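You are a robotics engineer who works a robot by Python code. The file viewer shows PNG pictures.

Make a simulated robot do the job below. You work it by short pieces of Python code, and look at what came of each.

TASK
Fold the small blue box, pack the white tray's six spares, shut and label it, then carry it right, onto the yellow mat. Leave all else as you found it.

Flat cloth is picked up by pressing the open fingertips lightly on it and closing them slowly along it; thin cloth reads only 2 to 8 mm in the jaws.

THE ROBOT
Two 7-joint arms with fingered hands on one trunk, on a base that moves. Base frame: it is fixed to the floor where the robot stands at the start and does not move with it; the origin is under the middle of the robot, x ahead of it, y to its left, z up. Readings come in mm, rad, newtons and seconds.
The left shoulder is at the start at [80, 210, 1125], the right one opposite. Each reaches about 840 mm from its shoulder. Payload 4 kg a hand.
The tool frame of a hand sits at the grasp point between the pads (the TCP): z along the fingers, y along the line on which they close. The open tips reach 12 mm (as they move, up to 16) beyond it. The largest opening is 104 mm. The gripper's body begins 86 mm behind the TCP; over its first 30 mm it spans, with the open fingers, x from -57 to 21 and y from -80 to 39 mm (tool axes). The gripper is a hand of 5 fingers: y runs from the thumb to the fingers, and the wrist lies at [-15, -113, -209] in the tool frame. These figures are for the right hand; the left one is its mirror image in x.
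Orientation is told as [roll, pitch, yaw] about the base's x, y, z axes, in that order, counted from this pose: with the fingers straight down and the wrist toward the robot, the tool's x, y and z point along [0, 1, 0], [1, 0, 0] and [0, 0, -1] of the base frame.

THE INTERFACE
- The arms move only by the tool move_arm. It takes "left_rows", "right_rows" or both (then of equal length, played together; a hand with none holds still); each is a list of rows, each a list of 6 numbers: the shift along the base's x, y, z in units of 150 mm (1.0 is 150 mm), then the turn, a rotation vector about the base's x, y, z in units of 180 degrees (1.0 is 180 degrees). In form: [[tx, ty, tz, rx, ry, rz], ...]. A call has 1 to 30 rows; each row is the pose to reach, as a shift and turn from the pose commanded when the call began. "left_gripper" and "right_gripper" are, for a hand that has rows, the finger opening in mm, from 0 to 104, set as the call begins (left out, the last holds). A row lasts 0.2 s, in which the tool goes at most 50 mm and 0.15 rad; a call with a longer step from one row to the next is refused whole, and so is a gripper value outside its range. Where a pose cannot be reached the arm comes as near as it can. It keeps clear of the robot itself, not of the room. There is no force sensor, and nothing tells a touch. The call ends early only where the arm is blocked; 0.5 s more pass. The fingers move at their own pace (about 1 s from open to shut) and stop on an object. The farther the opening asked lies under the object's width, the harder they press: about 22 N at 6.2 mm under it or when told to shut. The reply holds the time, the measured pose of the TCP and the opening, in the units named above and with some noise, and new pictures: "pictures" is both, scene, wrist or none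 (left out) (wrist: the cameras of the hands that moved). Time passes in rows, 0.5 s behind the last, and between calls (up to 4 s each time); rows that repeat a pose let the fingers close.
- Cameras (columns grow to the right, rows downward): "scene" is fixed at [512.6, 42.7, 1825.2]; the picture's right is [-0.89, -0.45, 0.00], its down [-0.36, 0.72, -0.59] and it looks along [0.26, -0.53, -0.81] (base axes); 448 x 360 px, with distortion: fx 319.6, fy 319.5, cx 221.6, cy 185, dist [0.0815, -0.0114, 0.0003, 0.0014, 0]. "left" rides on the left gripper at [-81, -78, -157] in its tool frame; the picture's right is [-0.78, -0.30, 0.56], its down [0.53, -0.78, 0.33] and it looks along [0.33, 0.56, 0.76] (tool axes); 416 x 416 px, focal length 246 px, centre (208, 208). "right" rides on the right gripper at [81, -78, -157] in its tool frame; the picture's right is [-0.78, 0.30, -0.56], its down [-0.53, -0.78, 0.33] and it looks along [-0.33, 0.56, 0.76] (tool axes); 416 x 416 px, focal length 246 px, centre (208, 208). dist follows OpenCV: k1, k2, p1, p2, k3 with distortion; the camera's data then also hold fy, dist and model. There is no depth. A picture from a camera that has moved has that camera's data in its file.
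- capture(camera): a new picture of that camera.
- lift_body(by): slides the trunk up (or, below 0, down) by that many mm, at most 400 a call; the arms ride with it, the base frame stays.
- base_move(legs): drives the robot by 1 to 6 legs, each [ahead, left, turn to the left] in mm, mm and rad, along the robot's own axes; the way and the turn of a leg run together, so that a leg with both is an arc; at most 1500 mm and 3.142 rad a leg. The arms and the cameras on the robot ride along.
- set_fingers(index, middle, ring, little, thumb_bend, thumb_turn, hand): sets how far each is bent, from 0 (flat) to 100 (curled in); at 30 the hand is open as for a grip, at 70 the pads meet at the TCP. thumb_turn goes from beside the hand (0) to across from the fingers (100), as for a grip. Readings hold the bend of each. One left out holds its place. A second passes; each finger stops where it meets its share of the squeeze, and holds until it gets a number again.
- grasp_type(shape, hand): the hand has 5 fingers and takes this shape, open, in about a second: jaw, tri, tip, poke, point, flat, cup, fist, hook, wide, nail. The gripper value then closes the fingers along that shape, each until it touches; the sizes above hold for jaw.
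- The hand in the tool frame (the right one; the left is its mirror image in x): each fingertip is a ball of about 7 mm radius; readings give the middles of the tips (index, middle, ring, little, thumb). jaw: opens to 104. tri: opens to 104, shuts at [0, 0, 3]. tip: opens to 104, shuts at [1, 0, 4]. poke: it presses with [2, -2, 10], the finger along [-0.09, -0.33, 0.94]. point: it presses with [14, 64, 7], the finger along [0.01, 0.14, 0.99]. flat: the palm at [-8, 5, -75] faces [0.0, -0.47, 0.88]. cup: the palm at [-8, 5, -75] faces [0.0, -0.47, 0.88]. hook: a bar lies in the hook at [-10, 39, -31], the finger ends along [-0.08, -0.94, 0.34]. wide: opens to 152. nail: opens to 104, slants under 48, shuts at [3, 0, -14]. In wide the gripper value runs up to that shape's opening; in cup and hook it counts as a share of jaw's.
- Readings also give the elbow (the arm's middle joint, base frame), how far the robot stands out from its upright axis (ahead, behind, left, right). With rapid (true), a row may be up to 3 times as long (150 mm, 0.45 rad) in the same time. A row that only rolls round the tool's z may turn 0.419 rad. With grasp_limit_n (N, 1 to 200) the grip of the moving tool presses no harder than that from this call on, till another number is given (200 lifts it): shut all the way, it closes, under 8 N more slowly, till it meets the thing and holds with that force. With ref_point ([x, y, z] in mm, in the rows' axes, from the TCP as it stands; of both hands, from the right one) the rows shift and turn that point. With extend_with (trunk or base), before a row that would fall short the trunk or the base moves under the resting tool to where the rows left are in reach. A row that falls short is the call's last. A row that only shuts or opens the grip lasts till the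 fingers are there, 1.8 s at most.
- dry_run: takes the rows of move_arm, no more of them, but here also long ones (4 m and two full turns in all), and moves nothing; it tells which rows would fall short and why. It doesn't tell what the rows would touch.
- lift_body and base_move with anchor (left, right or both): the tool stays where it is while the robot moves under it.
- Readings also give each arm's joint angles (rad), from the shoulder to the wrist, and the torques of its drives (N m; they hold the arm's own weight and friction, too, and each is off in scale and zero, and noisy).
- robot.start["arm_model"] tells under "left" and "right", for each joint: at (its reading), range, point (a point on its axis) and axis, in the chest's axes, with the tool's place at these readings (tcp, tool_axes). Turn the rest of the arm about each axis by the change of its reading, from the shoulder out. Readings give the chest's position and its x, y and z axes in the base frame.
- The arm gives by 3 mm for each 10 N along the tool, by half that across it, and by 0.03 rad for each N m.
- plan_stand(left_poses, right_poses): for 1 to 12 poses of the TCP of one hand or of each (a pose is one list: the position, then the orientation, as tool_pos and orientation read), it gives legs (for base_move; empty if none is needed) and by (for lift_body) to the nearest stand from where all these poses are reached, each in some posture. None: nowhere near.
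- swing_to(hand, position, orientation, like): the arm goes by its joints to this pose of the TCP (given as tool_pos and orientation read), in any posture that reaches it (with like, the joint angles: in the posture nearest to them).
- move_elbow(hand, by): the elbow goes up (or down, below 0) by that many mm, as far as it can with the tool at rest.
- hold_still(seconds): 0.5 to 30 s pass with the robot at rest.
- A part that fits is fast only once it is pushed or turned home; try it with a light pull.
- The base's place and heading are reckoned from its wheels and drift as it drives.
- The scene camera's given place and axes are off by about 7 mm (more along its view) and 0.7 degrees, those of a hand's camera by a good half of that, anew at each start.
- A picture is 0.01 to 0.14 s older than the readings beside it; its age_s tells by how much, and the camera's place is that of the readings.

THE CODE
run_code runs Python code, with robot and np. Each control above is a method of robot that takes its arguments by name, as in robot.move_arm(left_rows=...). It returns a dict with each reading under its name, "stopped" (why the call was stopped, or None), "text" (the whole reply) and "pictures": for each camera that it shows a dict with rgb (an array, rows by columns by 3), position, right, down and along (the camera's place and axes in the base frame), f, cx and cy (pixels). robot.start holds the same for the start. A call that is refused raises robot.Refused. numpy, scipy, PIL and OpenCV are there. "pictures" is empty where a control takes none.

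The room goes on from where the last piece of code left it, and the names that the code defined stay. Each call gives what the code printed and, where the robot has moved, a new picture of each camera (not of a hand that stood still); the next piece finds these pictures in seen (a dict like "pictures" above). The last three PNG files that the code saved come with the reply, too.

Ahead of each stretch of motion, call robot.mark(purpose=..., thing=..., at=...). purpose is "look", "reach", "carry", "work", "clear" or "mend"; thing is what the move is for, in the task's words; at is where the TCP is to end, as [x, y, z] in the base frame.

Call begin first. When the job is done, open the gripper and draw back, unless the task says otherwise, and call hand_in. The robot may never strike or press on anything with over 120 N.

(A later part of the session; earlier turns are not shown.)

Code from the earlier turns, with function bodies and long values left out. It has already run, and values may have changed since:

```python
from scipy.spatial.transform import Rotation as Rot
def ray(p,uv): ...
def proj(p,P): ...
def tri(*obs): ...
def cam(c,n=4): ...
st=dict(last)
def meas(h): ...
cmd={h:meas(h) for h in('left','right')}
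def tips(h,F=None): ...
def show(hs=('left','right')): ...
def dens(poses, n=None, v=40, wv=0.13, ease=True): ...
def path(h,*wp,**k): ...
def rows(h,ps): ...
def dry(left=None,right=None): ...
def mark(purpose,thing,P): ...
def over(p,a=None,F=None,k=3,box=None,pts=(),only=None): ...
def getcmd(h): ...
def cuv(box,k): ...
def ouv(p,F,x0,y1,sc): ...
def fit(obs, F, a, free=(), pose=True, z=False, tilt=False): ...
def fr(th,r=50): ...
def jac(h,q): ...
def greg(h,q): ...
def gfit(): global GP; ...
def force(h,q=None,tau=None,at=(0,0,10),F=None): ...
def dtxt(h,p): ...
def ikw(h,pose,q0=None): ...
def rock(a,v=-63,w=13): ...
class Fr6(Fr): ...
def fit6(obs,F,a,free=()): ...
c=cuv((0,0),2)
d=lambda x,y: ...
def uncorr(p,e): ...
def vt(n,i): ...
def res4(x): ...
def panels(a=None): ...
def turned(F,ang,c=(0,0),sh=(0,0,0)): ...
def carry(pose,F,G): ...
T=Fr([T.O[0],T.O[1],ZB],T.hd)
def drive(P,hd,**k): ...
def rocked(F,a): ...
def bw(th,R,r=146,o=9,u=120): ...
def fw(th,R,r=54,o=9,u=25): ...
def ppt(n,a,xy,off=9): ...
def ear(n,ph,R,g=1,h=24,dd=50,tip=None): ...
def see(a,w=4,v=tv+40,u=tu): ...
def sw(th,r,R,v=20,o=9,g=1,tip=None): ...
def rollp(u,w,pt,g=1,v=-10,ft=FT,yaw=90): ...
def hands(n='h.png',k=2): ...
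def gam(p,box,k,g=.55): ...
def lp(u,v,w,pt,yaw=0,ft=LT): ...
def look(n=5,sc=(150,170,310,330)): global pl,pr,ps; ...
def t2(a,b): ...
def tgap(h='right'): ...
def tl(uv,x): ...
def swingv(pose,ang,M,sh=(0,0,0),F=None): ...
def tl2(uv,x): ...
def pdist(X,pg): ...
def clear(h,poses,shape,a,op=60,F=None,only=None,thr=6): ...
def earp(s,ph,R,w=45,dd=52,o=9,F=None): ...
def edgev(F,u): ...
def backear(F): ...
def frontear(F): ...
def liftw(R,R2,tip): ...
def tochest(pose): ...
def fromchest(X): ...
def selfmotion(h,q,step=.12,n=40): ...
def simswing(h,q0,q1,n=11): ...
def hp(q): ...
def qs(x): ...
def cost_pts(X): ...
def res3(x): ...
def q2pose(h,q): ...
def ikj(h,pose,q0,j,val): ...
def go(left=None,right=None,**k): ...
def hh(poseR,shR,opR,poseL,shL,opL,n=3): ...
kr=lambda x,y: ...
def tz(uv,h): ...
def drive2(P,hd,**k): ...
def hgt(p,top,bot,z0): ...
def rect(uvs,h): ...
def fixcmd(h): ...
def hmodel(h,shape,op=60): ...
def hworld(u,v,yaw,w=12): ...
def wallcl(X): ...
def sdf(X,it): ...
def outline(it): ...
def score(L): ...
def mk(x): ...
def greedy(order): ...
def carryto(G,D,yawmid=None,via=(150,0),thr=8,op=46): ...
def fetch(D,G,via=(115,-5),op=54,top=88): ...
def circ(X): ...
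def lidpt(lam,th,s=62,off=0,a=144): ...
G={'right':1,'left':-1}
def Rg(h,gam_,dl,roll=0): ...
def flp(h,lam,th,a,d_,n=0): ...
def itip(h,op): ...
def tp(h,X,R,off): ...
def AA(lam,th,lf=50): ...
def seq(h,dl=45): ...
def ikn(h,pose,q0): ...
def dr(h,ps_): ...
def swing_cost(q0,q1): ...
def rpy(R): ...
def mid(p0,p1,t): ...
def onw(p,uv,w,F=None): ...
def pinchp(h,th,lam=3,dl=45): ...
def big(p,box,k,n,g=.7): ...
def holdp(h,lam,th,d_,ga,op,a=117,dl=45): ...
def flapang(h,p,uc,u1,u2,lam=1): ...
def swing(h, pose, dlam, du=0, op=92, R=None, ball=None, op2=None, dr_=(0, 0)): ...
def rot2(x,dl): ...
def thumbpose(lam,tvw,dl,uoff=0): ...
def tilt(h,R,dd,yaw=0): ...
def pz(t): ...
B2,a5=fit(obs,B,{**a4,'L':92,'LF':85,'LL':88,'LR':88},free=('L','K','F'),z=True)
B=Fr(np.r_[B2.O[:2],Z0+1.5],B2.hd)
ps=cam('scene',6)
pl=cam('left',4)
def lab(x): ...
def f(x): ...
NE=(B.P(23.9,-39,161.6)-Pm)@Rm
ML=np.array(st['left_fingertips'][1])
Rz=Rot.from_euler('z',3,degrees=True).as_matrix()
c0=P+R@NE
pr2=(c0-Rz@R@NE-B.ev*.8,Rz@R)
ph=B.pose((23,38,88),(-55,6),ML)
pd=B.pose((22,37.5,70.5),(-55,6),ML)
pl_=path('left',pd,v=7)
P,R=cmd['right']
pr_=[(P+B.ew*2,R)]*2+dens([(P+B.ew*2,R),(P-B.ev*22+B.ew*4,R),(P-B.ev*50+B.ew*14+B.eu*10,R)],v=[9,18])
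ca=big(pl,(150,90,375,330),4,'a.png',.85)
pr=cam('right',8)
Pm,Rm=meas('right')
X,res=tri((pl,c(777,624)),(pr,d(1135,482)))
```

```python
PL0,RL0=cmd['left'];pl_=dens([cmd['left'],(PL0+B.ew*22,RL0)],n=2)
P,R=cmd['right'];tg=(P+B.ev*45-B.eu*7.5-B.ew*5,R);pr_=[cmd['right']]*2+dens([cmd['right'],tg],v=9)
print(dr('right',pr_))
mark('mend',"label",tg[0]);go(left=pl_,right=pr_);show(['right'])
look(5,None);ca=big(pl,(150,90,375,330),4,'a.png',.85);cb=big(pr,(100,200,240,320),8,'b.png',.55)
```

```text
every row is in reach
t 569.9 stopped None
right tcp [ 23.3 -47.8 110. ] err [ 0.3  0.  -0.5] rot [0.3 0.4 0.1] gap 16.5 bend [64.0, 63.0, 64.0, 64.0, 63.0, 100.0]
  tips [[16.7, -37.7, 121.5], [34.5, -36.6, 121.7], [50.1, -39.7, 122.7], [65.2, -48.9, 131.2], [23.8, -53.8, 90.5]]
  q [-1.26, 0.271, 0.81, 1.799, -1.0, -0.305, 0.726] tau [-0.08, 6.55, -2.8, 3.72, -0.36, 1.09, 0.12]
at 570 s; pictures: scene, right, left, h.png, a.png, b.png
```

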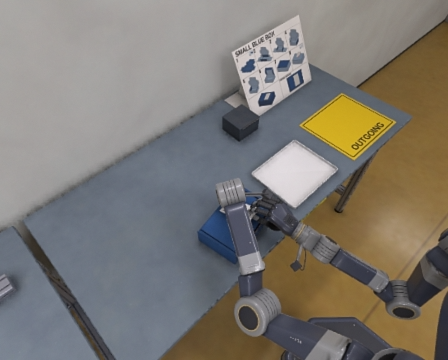

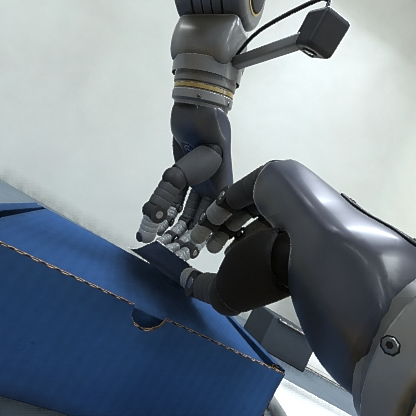

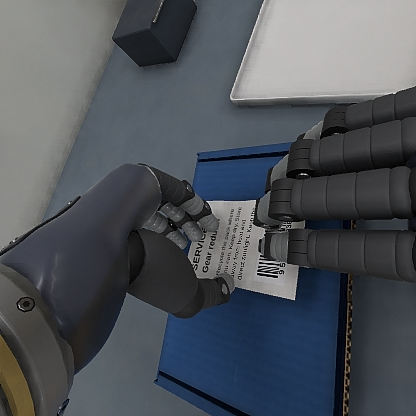

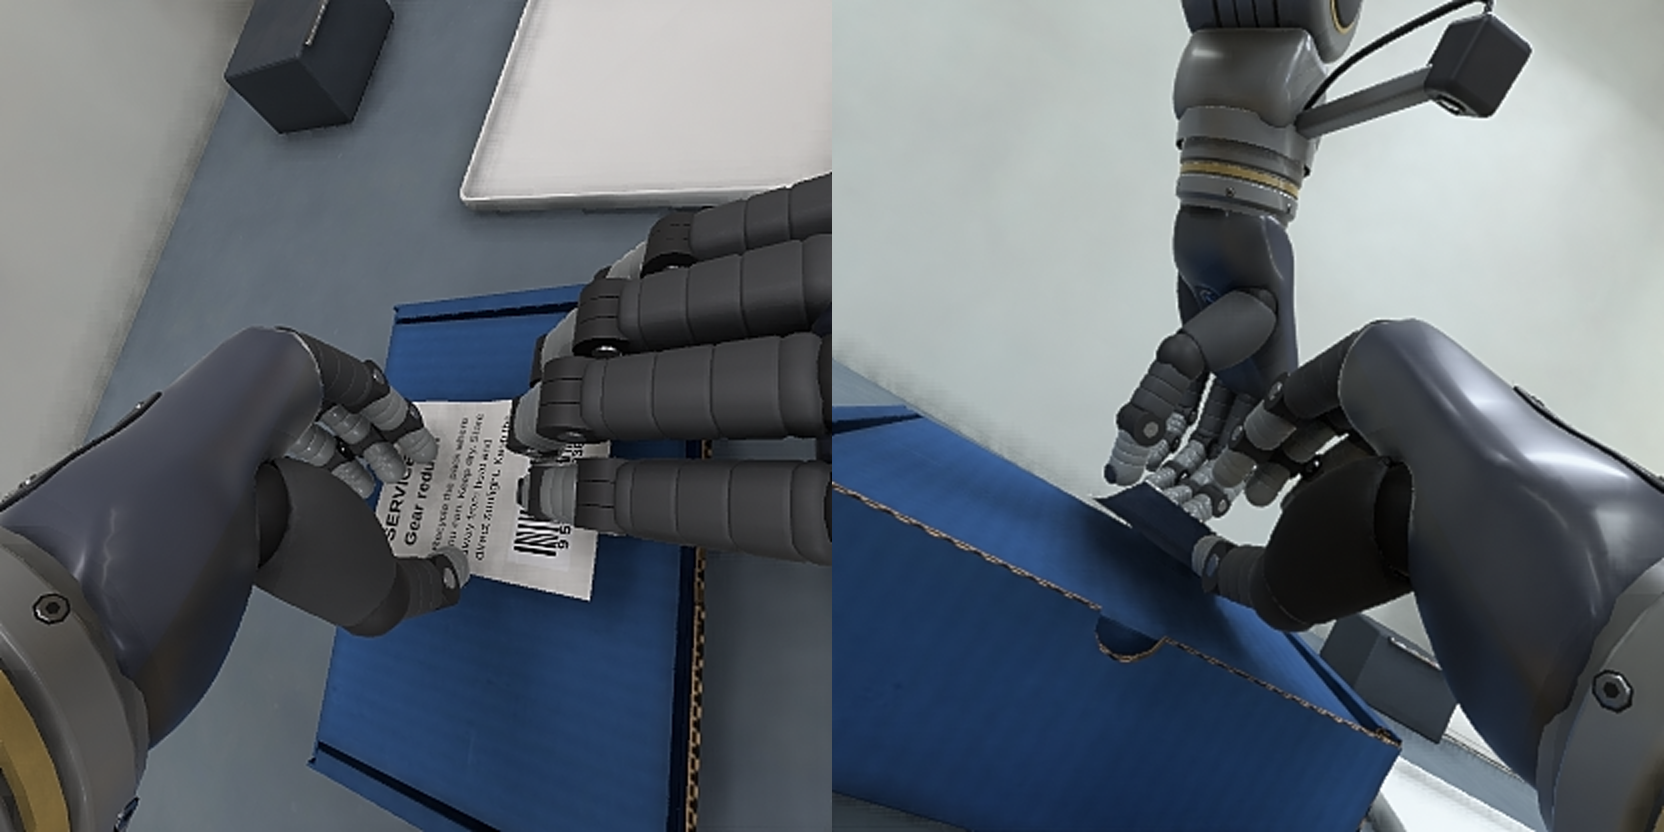

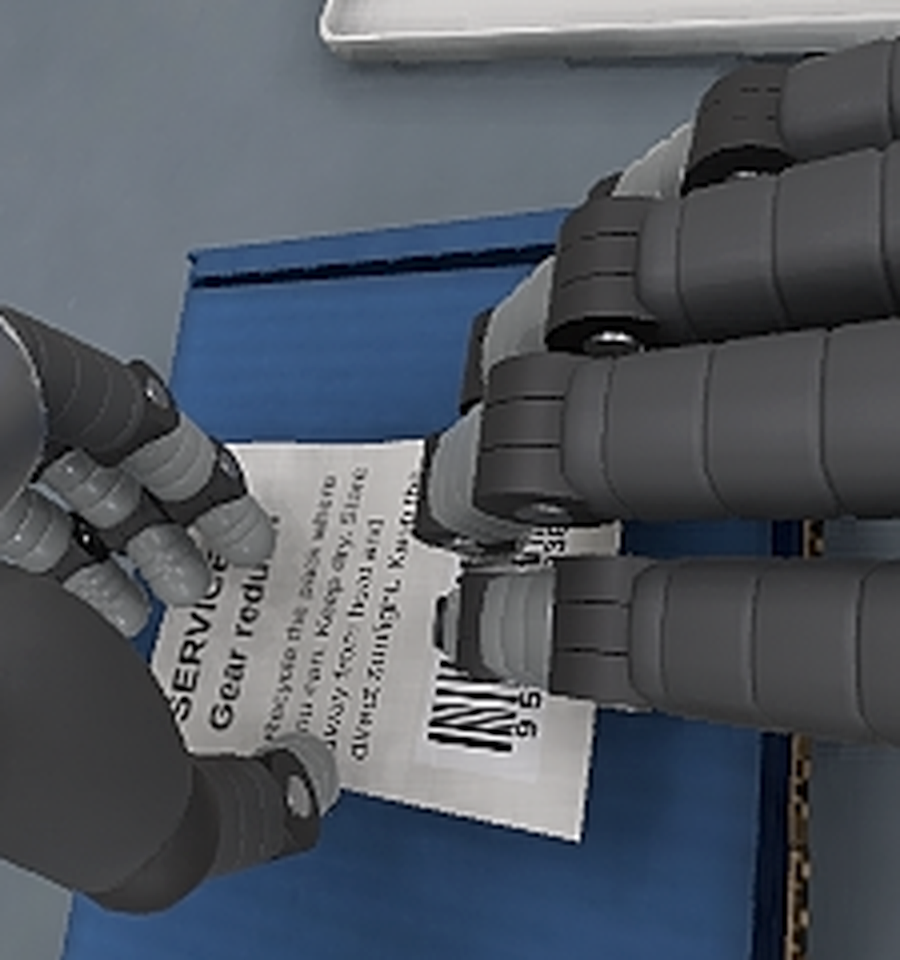

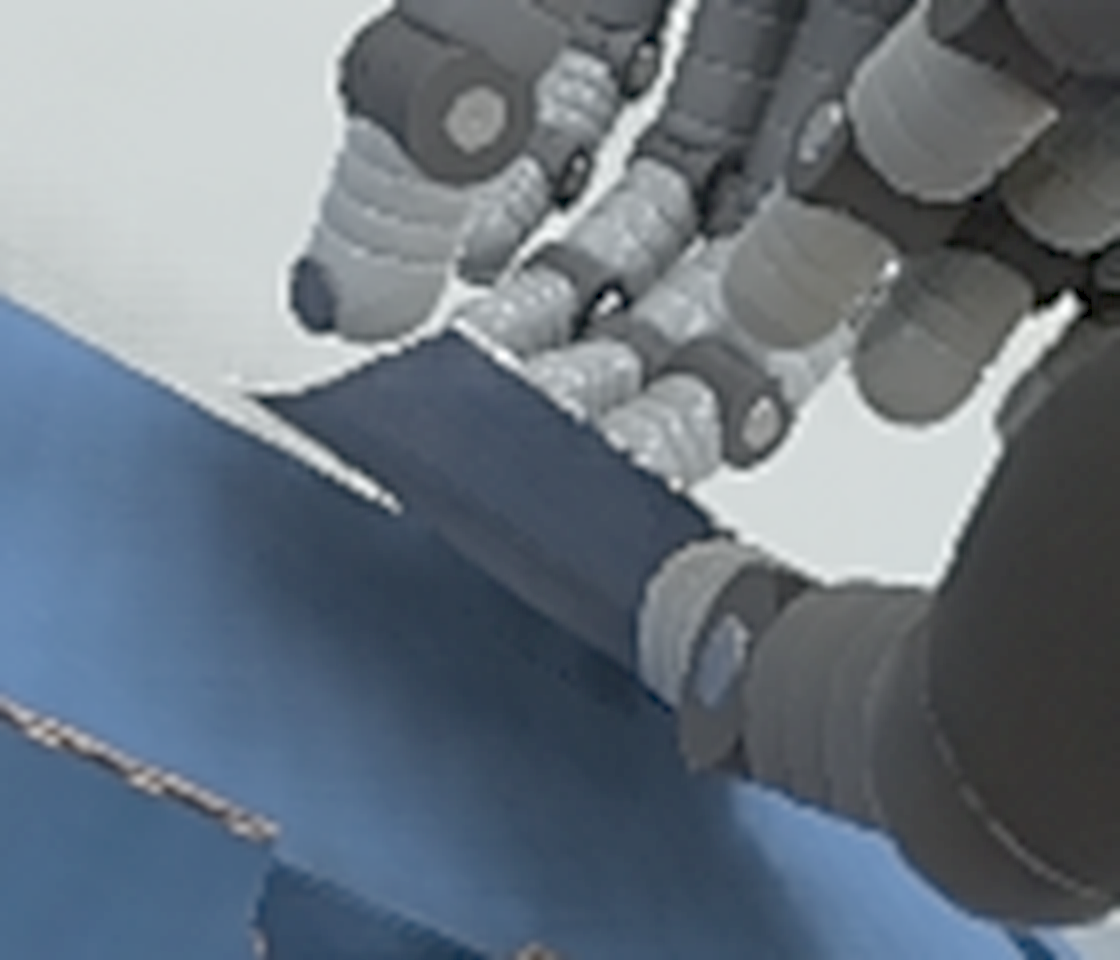

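```python
Pm,Rm=meas('right')
X,res=tri((pl,ca(581,840)),(pr,cb(452,328)));print('near-left',B.loc(X).round(1),res,'tool',((X-Pm)@Rm).round(1))
print('right edge',onw(pl,ca(235,442),70),onw(pl,ca(420,442),78),'far edge',onw(pl,ca(152,660),71),'left edge',onw(pl,ca(345,790),80))
o,v=ray(pr,cb(228,381));print('far-left ray',[B.loc(o+v*t).round(1).tolist() for t in(255,265,275,285)])
print('box',onw(pl,c(395,308),68),onw(pl,c(310,763),68))
```

```text
near-left [-12.6 -53.4 101.9] [0.3, 0.3] tool [36.  -9.4 -0.3]
right edge [61.  44.4 70. ] [59.4 -8.2 78. ] far edge [ 4.5 57.  71. ] left edge [-14.8  -2.8  80. ]
far-left ray [[-16.8, 25.8, 78.7], [-15.6, 35.7, 77.4], [-14.4, 45.5, 76.1], [-13.2, 55.3, 74.8]]
box [115.4  70.9  68. ] [-114.    70.3   68. ]
at 570 s; pictures: none, as the robot has not moved
```

```python
FTL=np.array([[-6.3,24.7,4.1],[10.7,25.5,3.8],[26.1,24.8,1.2],[42.1,27.5,-12.2],[0.1,-25.1,2.4]])
def lp(u,v,w,yw=-55,pt=7):
    R=B.R(yw,pt)@Rot.from_euler('y',-5,degrees=True).as_matrix();return (B.P(u,v,w)-R@FTL[1],R)
p=lp(-1,42,74.5);print(B.loc(p[0]+FTL@p[1].T).round(1).tolist())
pl_=path('left',lp(-1,42,86),lp(-1,42,75),lp(-1,42,66.5),v=[16,8,4]);pl_+=[pl_[-1]]*3
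mark('work',"label",pl_[-1][0]);go(left=pl_);print(tips('left').round(1).tolist(),force('left'),(B.loc(meas('left')[0])-B.loc(cmd['left'][0])).round(1))
pl_=path('left',lp(-1,42,84),lp(12,42,90),v=[10,12]);go(left=pl_)
look(5,None);ca=big(pl,(150,90,375,330),4,'a.png',.85);cb=big(pr,(100,200,240,320),8,'b.png',.55)
```

```text
[[8.2, 27.7, 75.8], [-1.0, 42.0, 74.5], [-10.4, 54.4, 75.8], [-16.8, 70.8, 87.4], [-35.9, 4.8, 83.0]]
[[10.6, 30.7, 74.8], [-0.2, 42.9, 74.6], [-7.1, 58.4, 76.1], [-14.0, 72.5, 86.4], [-32.8, 5.5, 81.2]] [ -1.6  -3.7 -12.1] [2.9 1.7 6.7]
at 573 s; pictures: scene, left, h.png, a.png, b.png
```

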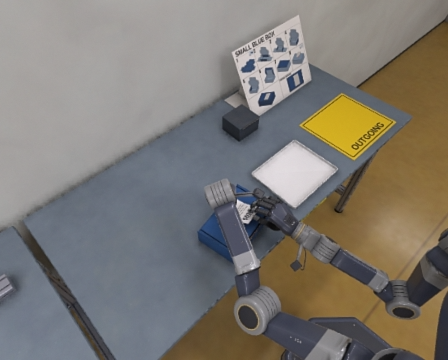

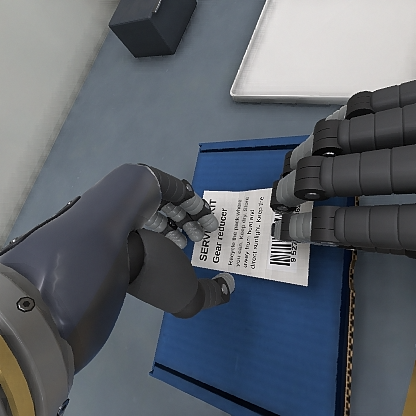

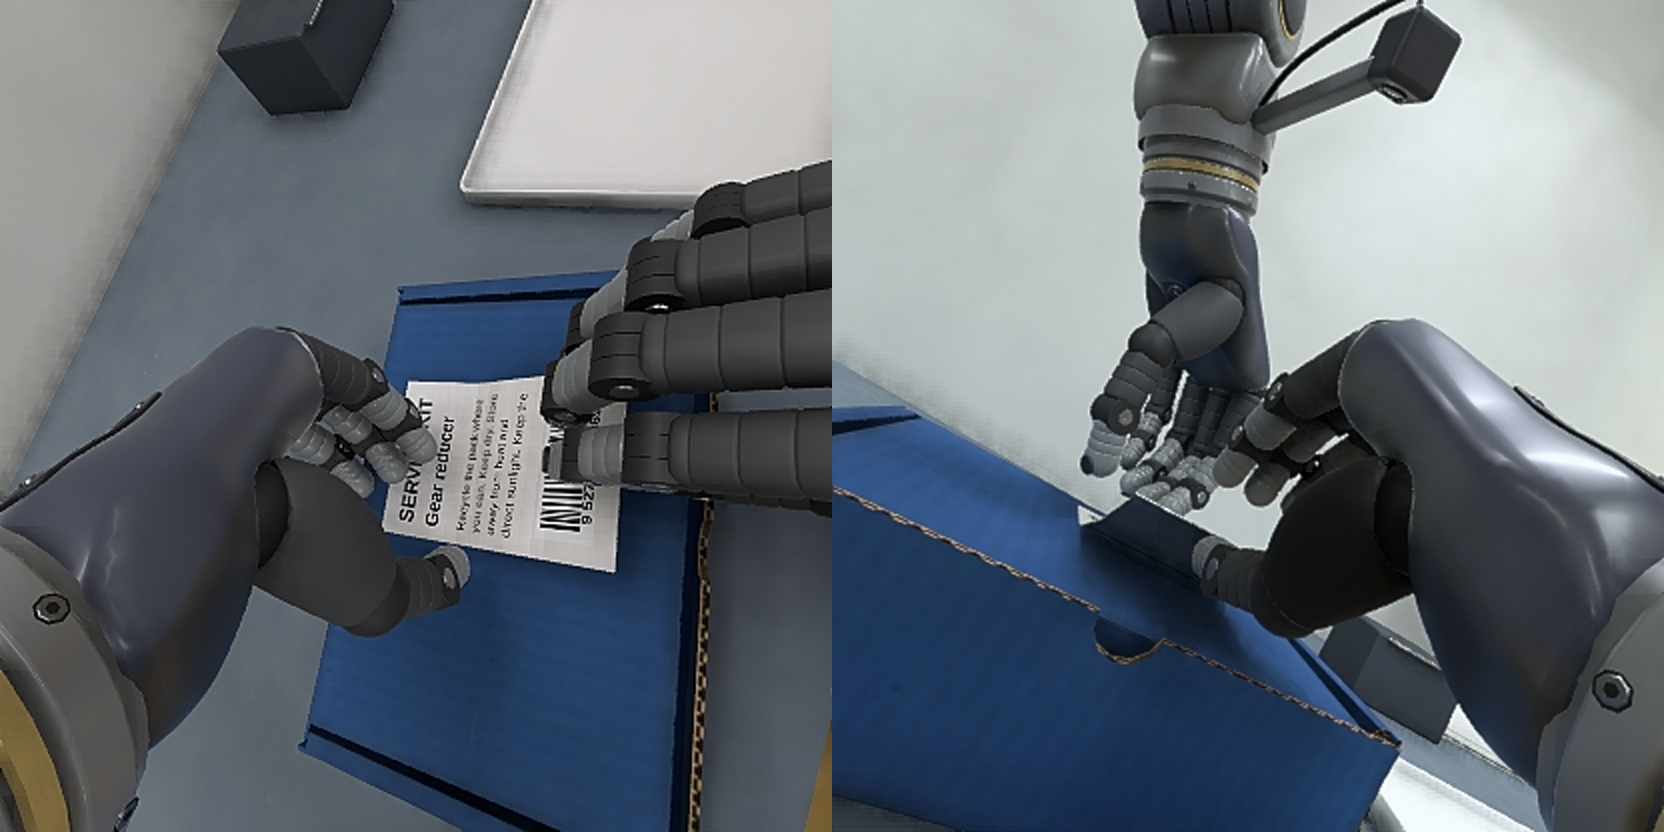

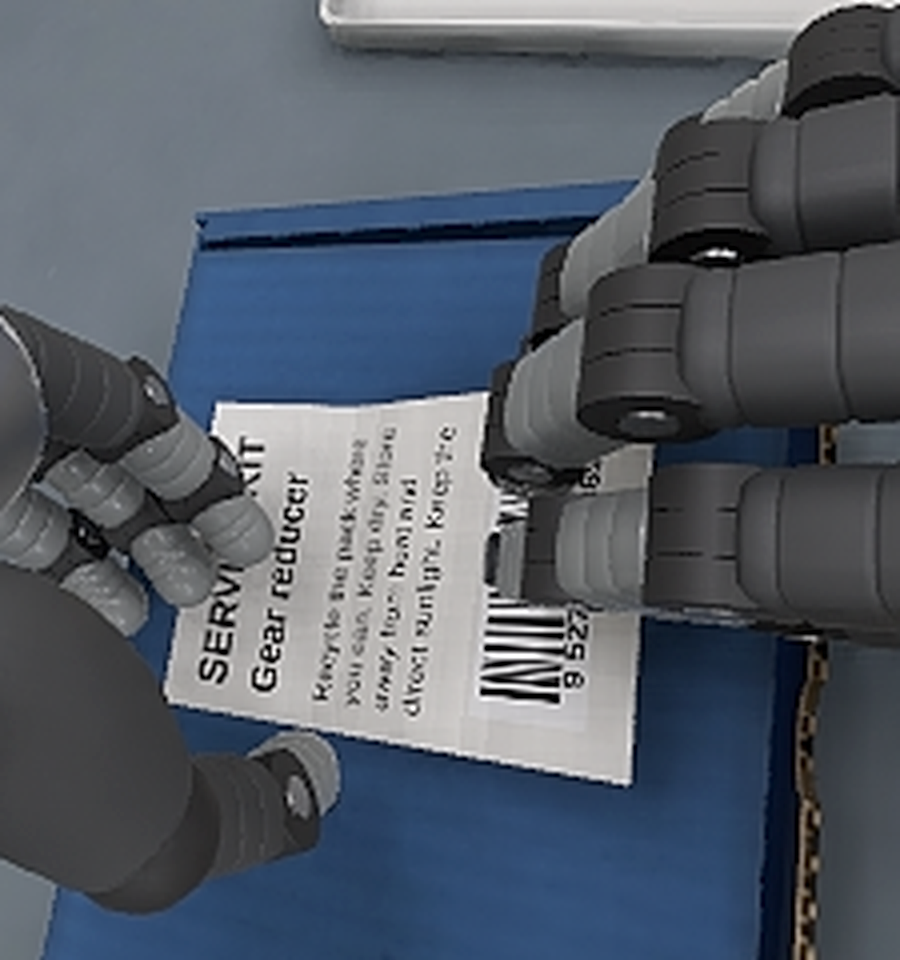

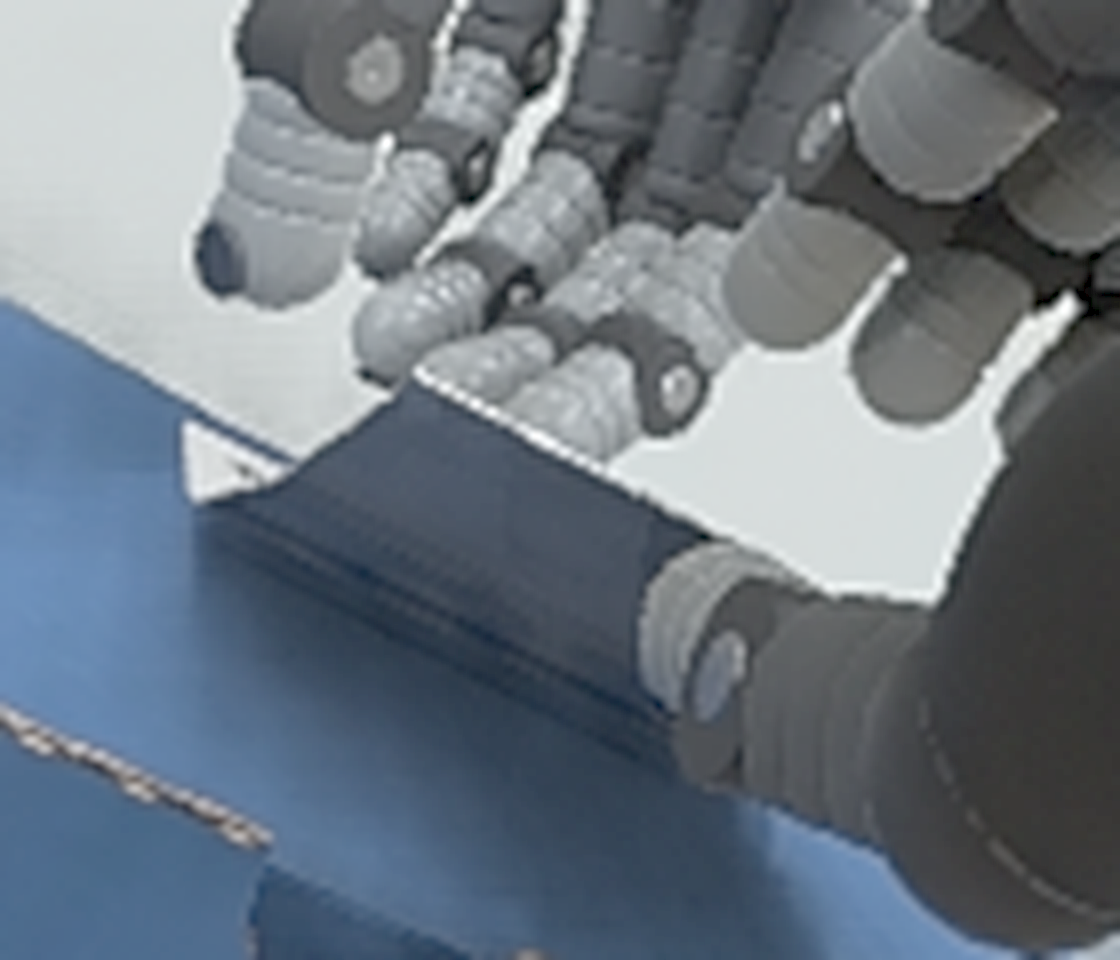

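```python
def dab(u,v,wd=65.5,hold=2,up=85,**k): 
    return [lp(u,v,up,**k),lp(u,v,75,**k),lp(u,v,wd,**k)],hold
def dabpath(start,u,v,wd=65.5,hold=2,**k):
    p=dens([start,lp(u,v,84,**k),lp(u,v,75,**k),lp(u,v,wd,**k)],v=[22,9,5]);return p+[p[-1]]*hold
pl_=dabpath(cmd['left'],47,42);q_=dens([pl_[-1],lp(46,41,82)],n=2);pl_+=q_;pl_+=dabpath(pl_[-1],22,28,64.5,1)
print(len(pl_),min(hh(cmd['right'],'jaw',16,p,'jaw',36,1) for p in pl_))
mark('work',"label",pl_[-1][0]);go(left=pl_);print(tips('left').round(1).tolist(),force('left'))
look(3,None);ca=big(pl,(150,90,375,330),4,'a.png',.85)
P,R=cmd['right'];pr_=dens([cmd['right'],(P-B.ev*14-B.ew*3,R)],v=5)
mark('clear',"label",pr_[-1][0]);go(right=pr_);print(tips('right')[4].round(1),(B.loc(meas('right')[0])-B.loc(cmd['right'][0])).round(1),force('left'))
look(4,None);cb=big(pr,(100,200,240,320),8,'b.png',.55)
```

```text
15 [(22.8, 'itip', 'tmc')]
[[34.8, 16.7, 76.8], [22.4, 28.4, 75.4], [15.2, 42.9, 75.7], [9.0, 58.5, 86.8], [-9.8, -8.5, 81.5]] [ -3.2  -3.3 -13.3]
[ 23.6 -67.   91.3] [ 0.3 -1.3 -0.7] [ -2.1  -2.3 -14.5]
at 578 s; pictures: scene, right, left, a.png, h.png, b.png
```

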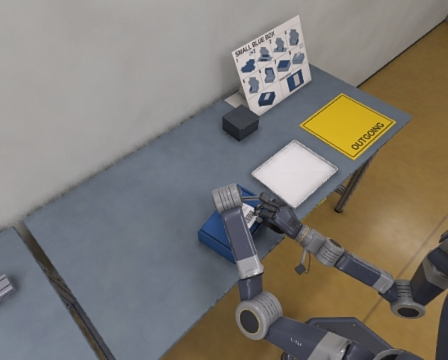

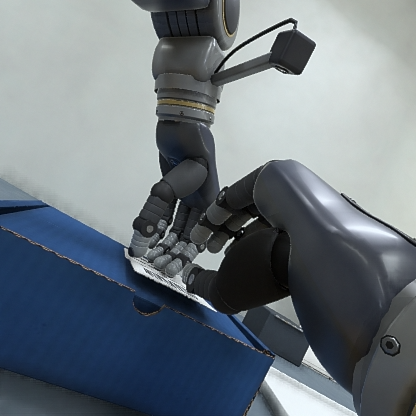

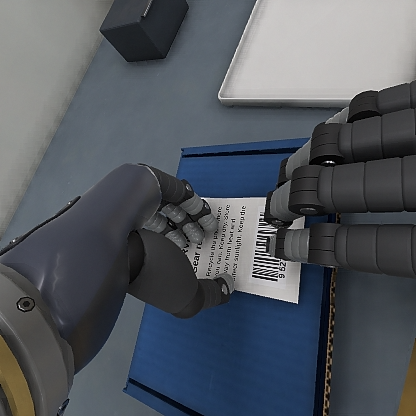

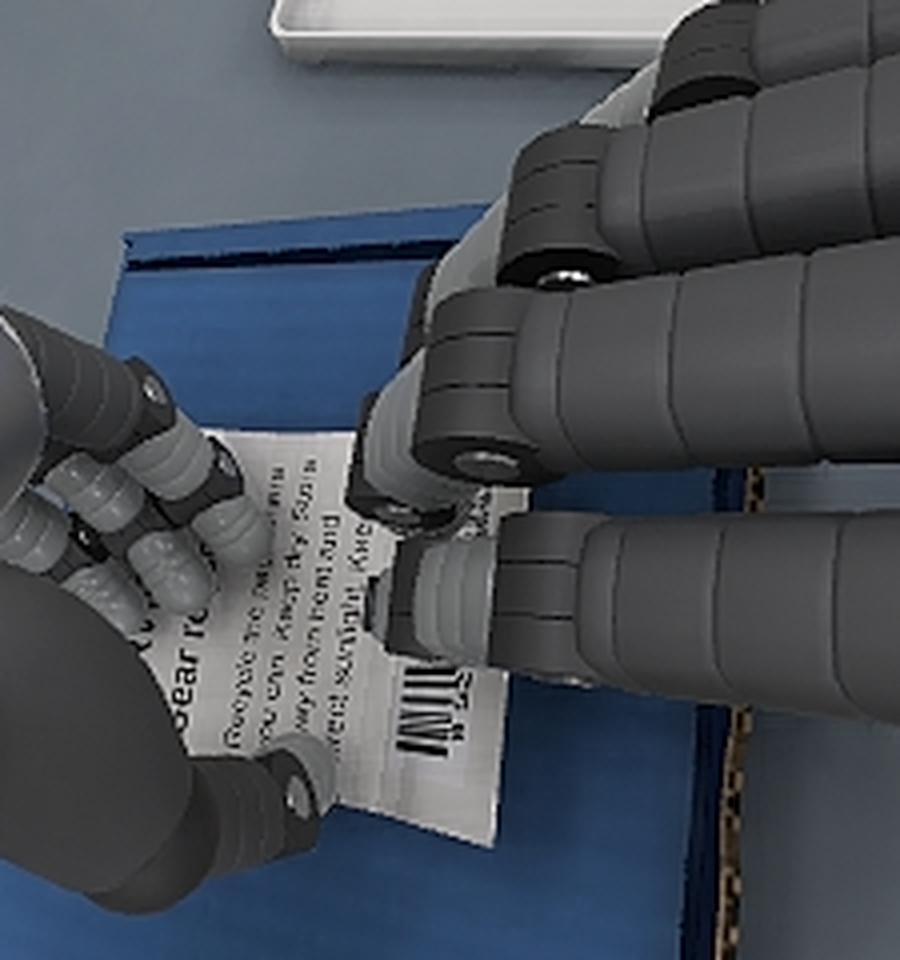

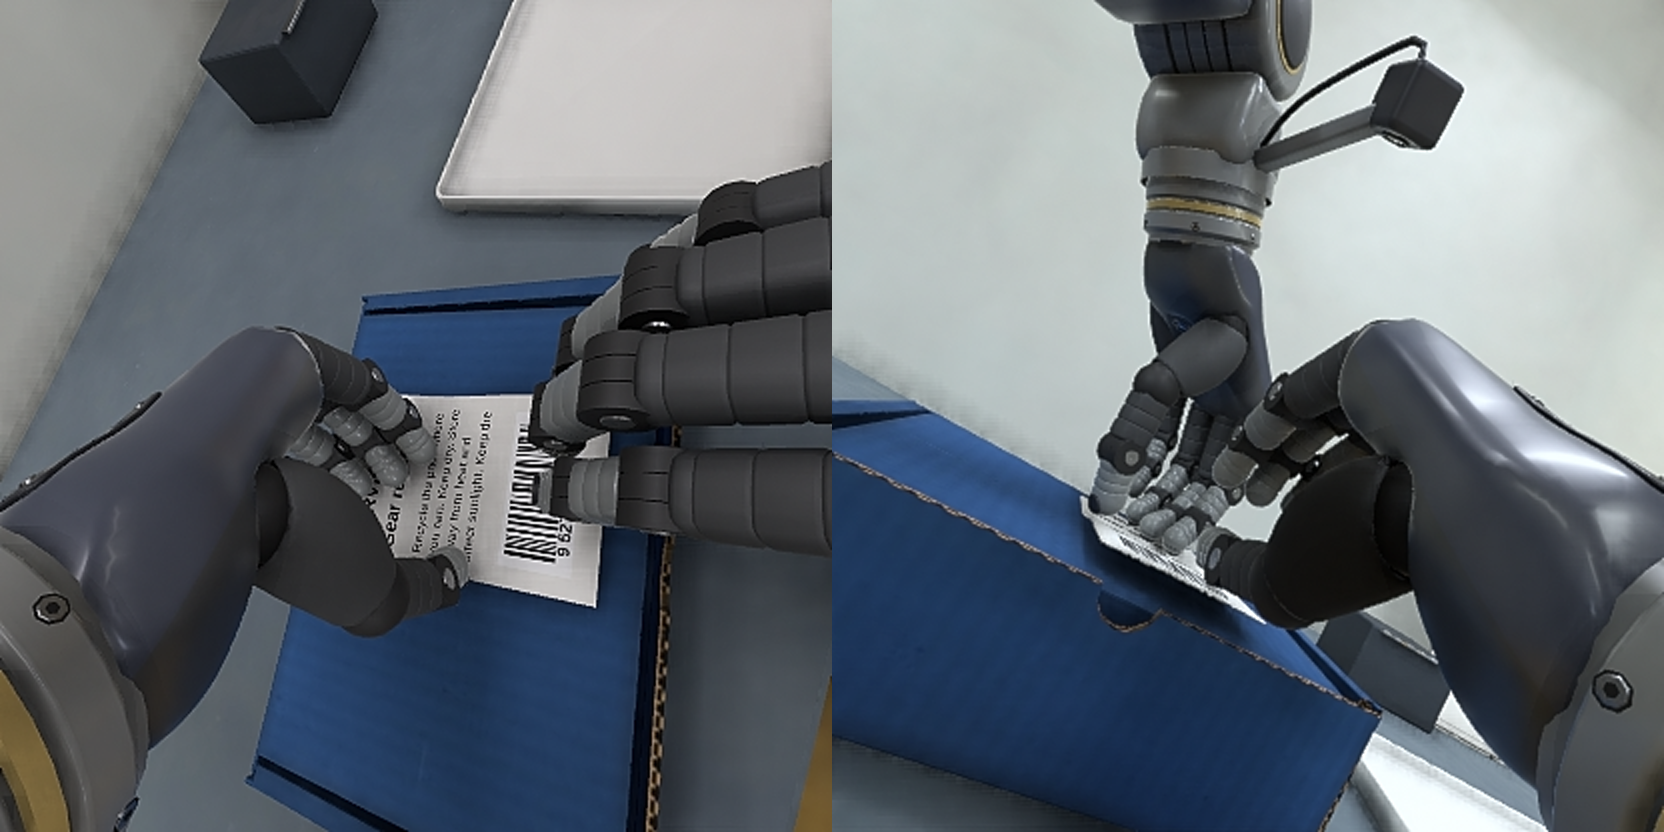

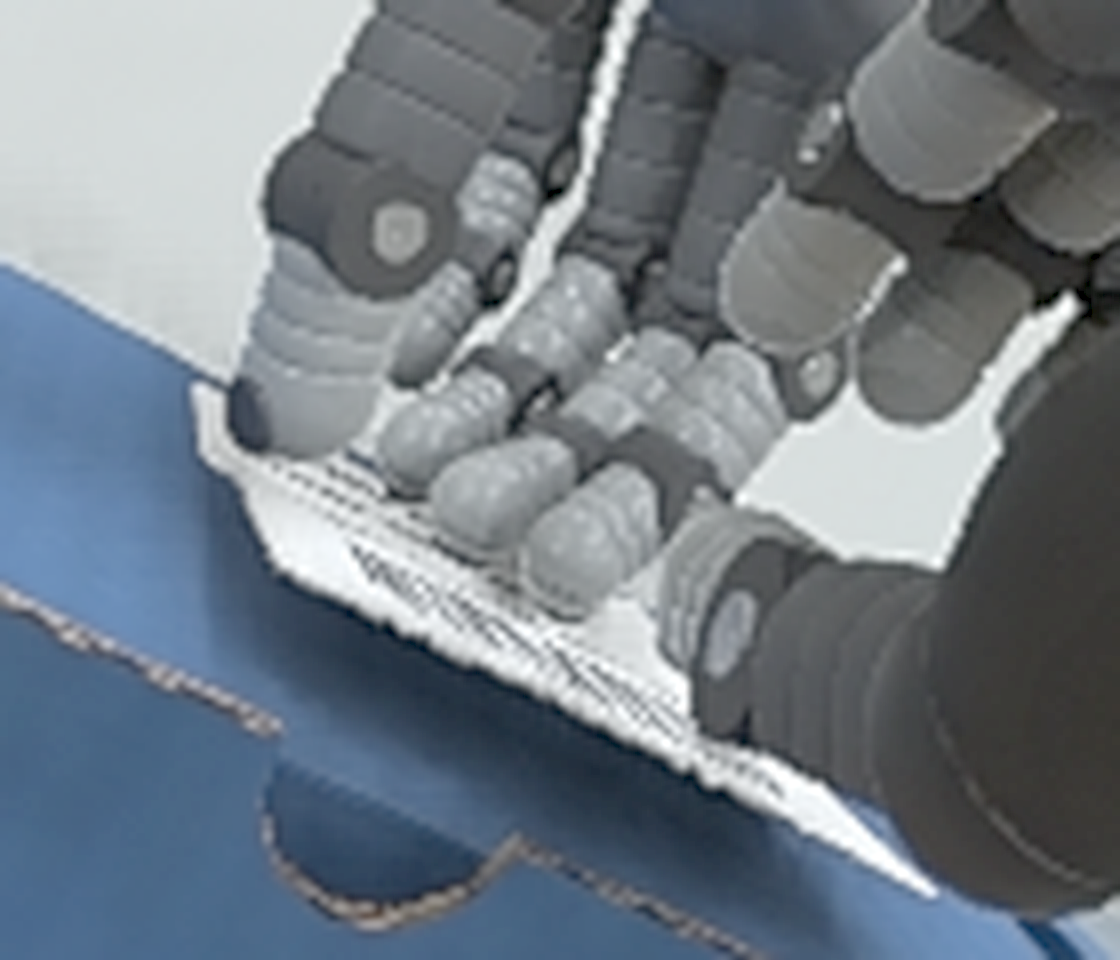

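```python
look(3,None)
show()
```

```text
t 578.1 stopped None
left tcp [10.3  7.5 83.1] err [ 2.6  2.1 10.8] rot [-1.4 -0.2 -0. ] gap 37.4 bend [56.0, 58.0, 56.0, 56.0, 55.0, 100.0]
  tips [[34.5, 17.1, 78.5], [22.1, 28.8, 77.1], [15.4, 45.4, 77.7], [8.7, 58.9, 88.5], [-10.1, -8.1, 83.2]]
  q [0.093, 1.269, -0.63, 0.935, 0.939, -1.538, -0.274] tau [0.51, 6.8, -0.95, 0.5, -0.47, -1.07, -0.07]
right tcp [ 23.2 -63.2 106.8] err [ 0.3 -1.3 -0.7] rot [0.3 0.4 0.1] gap 16.3 bend [64.0, 63.0, 64.0, 64.0, 63.0, 100.0]
  tips [[16.7, -53.0, 118.3], [34.5, -51.9, 118.6], [50.0, -55.0, 119.5], [65.2, -64.2, 127.9], [23.6, -67.0, 91.3]]
  q [-1.316, 0.223, 0.831, 1.836, -1.061, -0.337, 0.808] tau [0.51, 6.65, -2.63, 3.6, -0.28, 0.98, 0.04]
at 578 s; pictures: h.png
```

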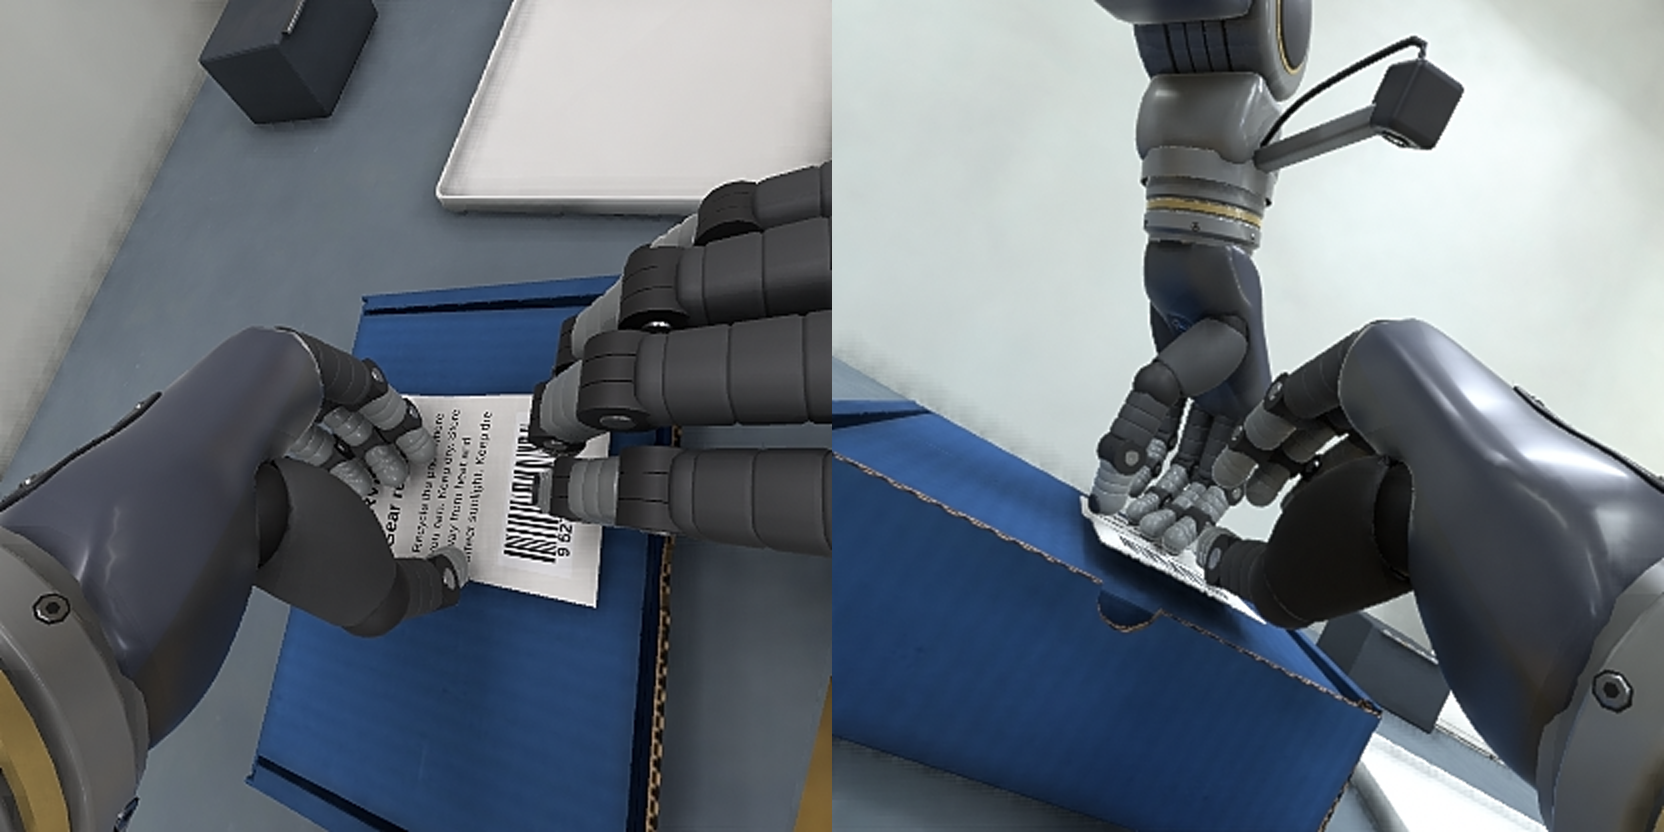

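```python
print({k:v for k,v in st.items() if k not in('pictures','text')})
print([ (j['range']) for j in robot.start['arm_model']['right']['joints']] if 'joints' in robot.start['arm_model']['right'] else robot.start['arm_model']['right'])
from PIL import Image
Image.fromarray(ps['rgb']).resize((1344,1080),Image.LANCZOS).save('s.png')
```

```text
{'stopped': None, 'time_s': 578.1, 'left_tool_pos': [714.0, -479.5, 905.9], 'left_orientation': [-0.094, 0.099, -1.13], 'left_finger_gap': 37.4, 'left_shape': 'jaw', 'left_bend': [56.0, 58.0, 56.0, 56.0, 55.0, 100.0], 'left_fingertips': [[-5.8, 25.7, 2.6], [11.0, 22.4, 2.8], [28.3, 26.4, 0.2], [42.1, 27.5, -12.2], [-0.9, -25.5, 2.5]], 'left_joint angles': [0.093, 1.269, -0.63, 0.935, 0.939, -1.538, -0.274], 'left_joint torques': [0.51, 6.8, -0.95, 0.5, -0.47, -1.07, -0.07], 'left_elbow': [524.1, -192.3, 976.0], 'right_tool_pos': [642.2, -480.4, 929.6], 'right_orientation': [0.01, -1.11, -0.145], 'right_finger_gap': 16.3, 'right_shape': 'jaw', 'right_bend': [64.0, 63.0, 64.0, 64.0, 63.0, 100.0], 'right_fingertips': [[6.3, 14.9, 4.2], [-11.6, 15.4, 4.5], [-27.0, 14.7, 0.8], [-41.8, 18.0, -11.7], [-0.3, -15.6, 3.5]], 'right_joint angles': [-1.316, 0.223, 0.831, 1.836, -1.061, -0.337, 0.808], 'right_joint torques': [0.51, 6.65, -2.63, 3.6, -0.28, 0.98, 0.04], 'right_elbow': [137.4, -495.9, 782.9], 'trunk travel left (down, up)': [-455.0, 385.0], 'robot x, y, heading': [110.4, -320.1, -0.299], 'stands out': [700.0, 270.0, 320.0, 289.0], 'chest position': [108.2, -323.0, 1078.7], 'chest axes': [[0.9562, -0.2929, -0.0008], [0.2929, 0.9562, -0.0001], [0.0008, -0.0001, 1.0]], 'right hand out of reach, approached as far as the arm can': 'row 1', "left joints allow a turn about the tool's z of": [0.698, -1.92], "right joints allow a turn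 about the tool's z of": [3.665, 0.0], 'taken': '', 'left hand out of reach, approached as far as the arm can': 'row 4 (row 4: joint 1, 2 at its end (1 is at the shoulder); short by 35.0 mm and 0.122 rad)'}
{'at': [1.01962, 1.01962, -0.42918, 1.84307, 0.85486, -2.01428, 0.01676], 'range': [[-1.8675, 1.8675], [-1.15192, 2.16421], [-2.56563, 2.56563], [0.03491, 2.56563], [-2.86234, 2.86234], [-2.00713, 2.00713], [-3.00197, 3.00197]], 'point': [[76.8, -208.4, 70.6], [77.0, -208.5, 0.6], [117.2, -273.9, -46.3], [199.2, -422.7, -171.4], [231.4, -406.2, -80.2], [325.1, -403.0, 100.9], [367.5, -403.0, 45.2]], 'axis': [[0.0027, -0.0013, -1.0], [-0.8519, -0.5237, -0.0016], [0.4476, -0.7265, -0.5215], [-0.6615, -0.6614, 0.3536], [0.4592, 0.0156, 0.8882], [0.0132, -0.9999, 0.0108], [0.6053, -0.0006, -0.796]], 'slides': [False, False, False, False, False, False, False], 'tcp': [439.5, -388.2, -107.8], 'tool_axes': [[0.0001, 1.0, -0.0006], [1.0, -0.0001, 0.0044], [0.0044, -0.0006, -1.0]]}
at 578 s; pictures: s.png
```

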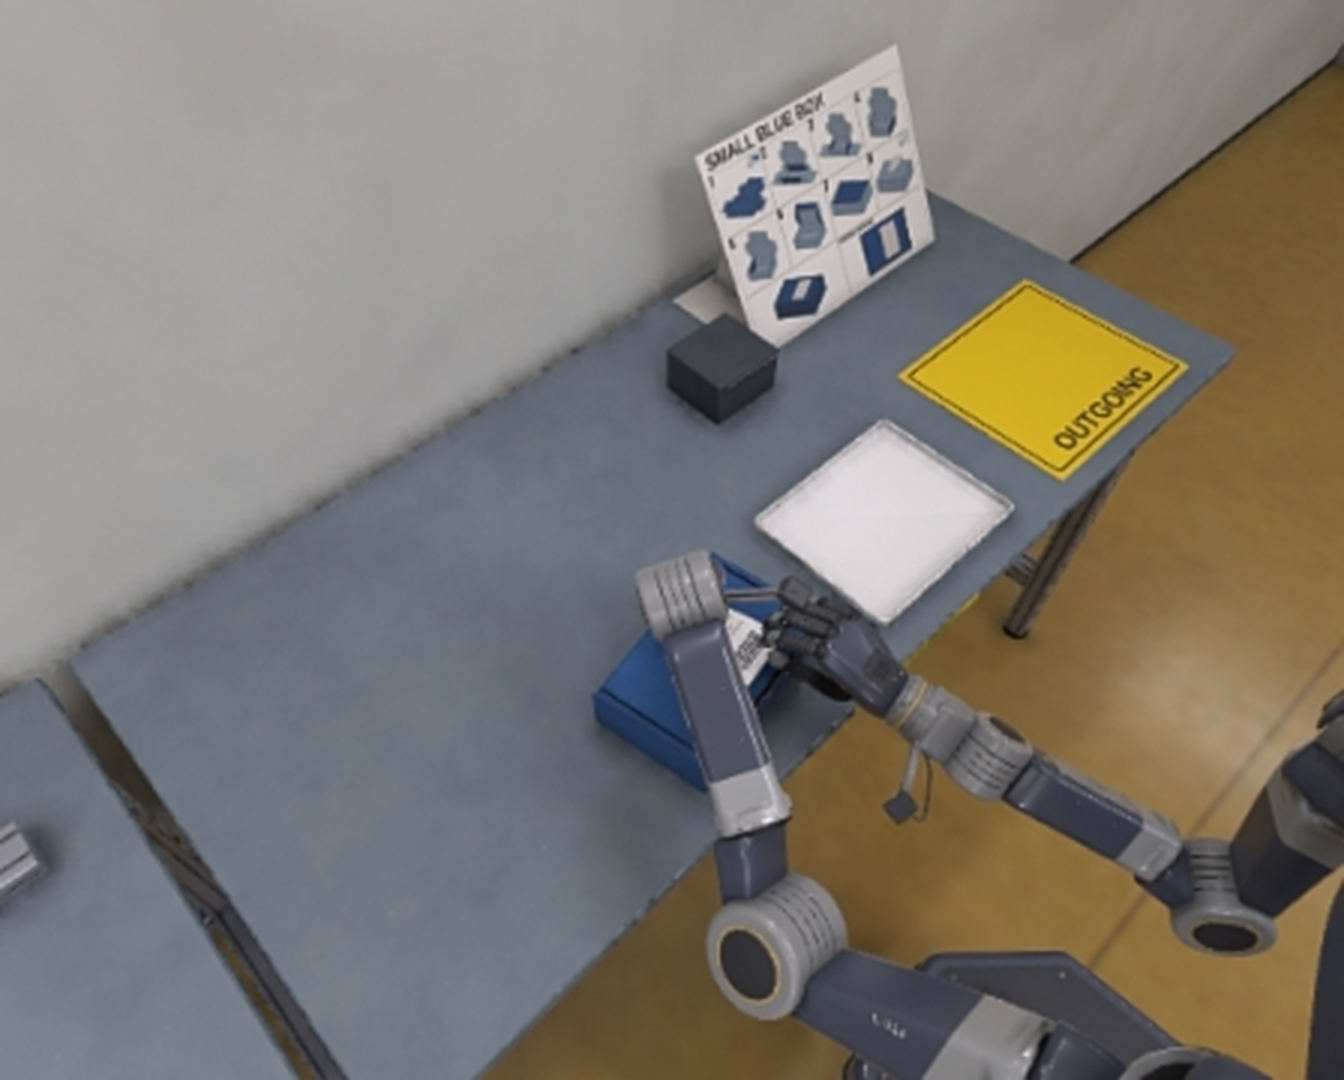

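```python
import cv2
def gp(h,uin,ga,de,w=50,v=0,F=None,op=84):
    # pose whose TCP is uin mm outside (+) the side wall
    R=Rg(h,ga,de);return (B.P(G[h]*(116+uin),v,w),R)
for ga,de in ((0,30),(0,40),(10,35),(20,35)):
    g0=gp('right',45,ga,de,w=62)
    via=(B.P(120,-70,122),mid(cmd['right'],g0,.4))
    p=path('right',via,g0)
    q=np.array(st['right_joint angles']);qs=[]
    for x in p:
        q,e=ikn('right',x,q);qs.append(q)
    print(ga,de,len(p),dr('right',p));print('  ',np.round(qs[len(qs)//2],2),np.round(q,2),round(e,1))
    print('  ',clear('right',p,'jaw',a5,84)[:3])
im=cv2.resize(ps['rgb'],None,fx=3,fy=3,interpolation=cv2.INTER_CUBIC)
for u in range(200,1201,100):
    for v in(-250,-400,-550,-700,-850):
        X=T.P(u,v,0);X[2]=0;x=proj(ps,X)
        x=np.ravel(x);cv2.circle(im,(int(x[0]*3),int(x[1]*3)),4,(255,0,0),-1);cv2.putText(im,f'{u},{v}',(int(x[0]*3)+4,int(x[1]*3)),0,.4,(255,255,255))
Image.fromarray(im).save('s.png')
```

```text
0 30 12 every row is in reach
   [-0.41  0.59  0.7   1.84  0.53 -1.38 -0.12] [-0.11  0.93  0.72  1.07  0.58 -1.61 -0.09] 0.0
   [(('F', 'ttip'), (2.7, 0))]
0 40 11 every row is in reach
   [-0.48  0.58  0.69  1.9   0.4  -1.34 -0.14] [-0.16  0.96  0.7   1.14  0.43 -1.63 -0.11] 0.0
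   [(('F', 'ttip'), (3.7, 0))]
10 35 11 every row is in reach
   [-0.55  0.52  0.72  1.94  0.38 -1.23 -0.04] [-0.24  0.86  0.77  1.29  0.45 -1.53  0.02] 0.0
   [(('F', 'ttip'), (3.3, 0))]
20 35 11 every row is in reach
   [-0.64  0.47  0.74  1.98  0.27 -1.12  0.07] [-0.36  0.79  0.82  1.44  0.37 -1.42  0.16] 0.0
   [(('F', 'ttip'), (2.9, 0))]
at 578 s; pictures: scene, s.png
```

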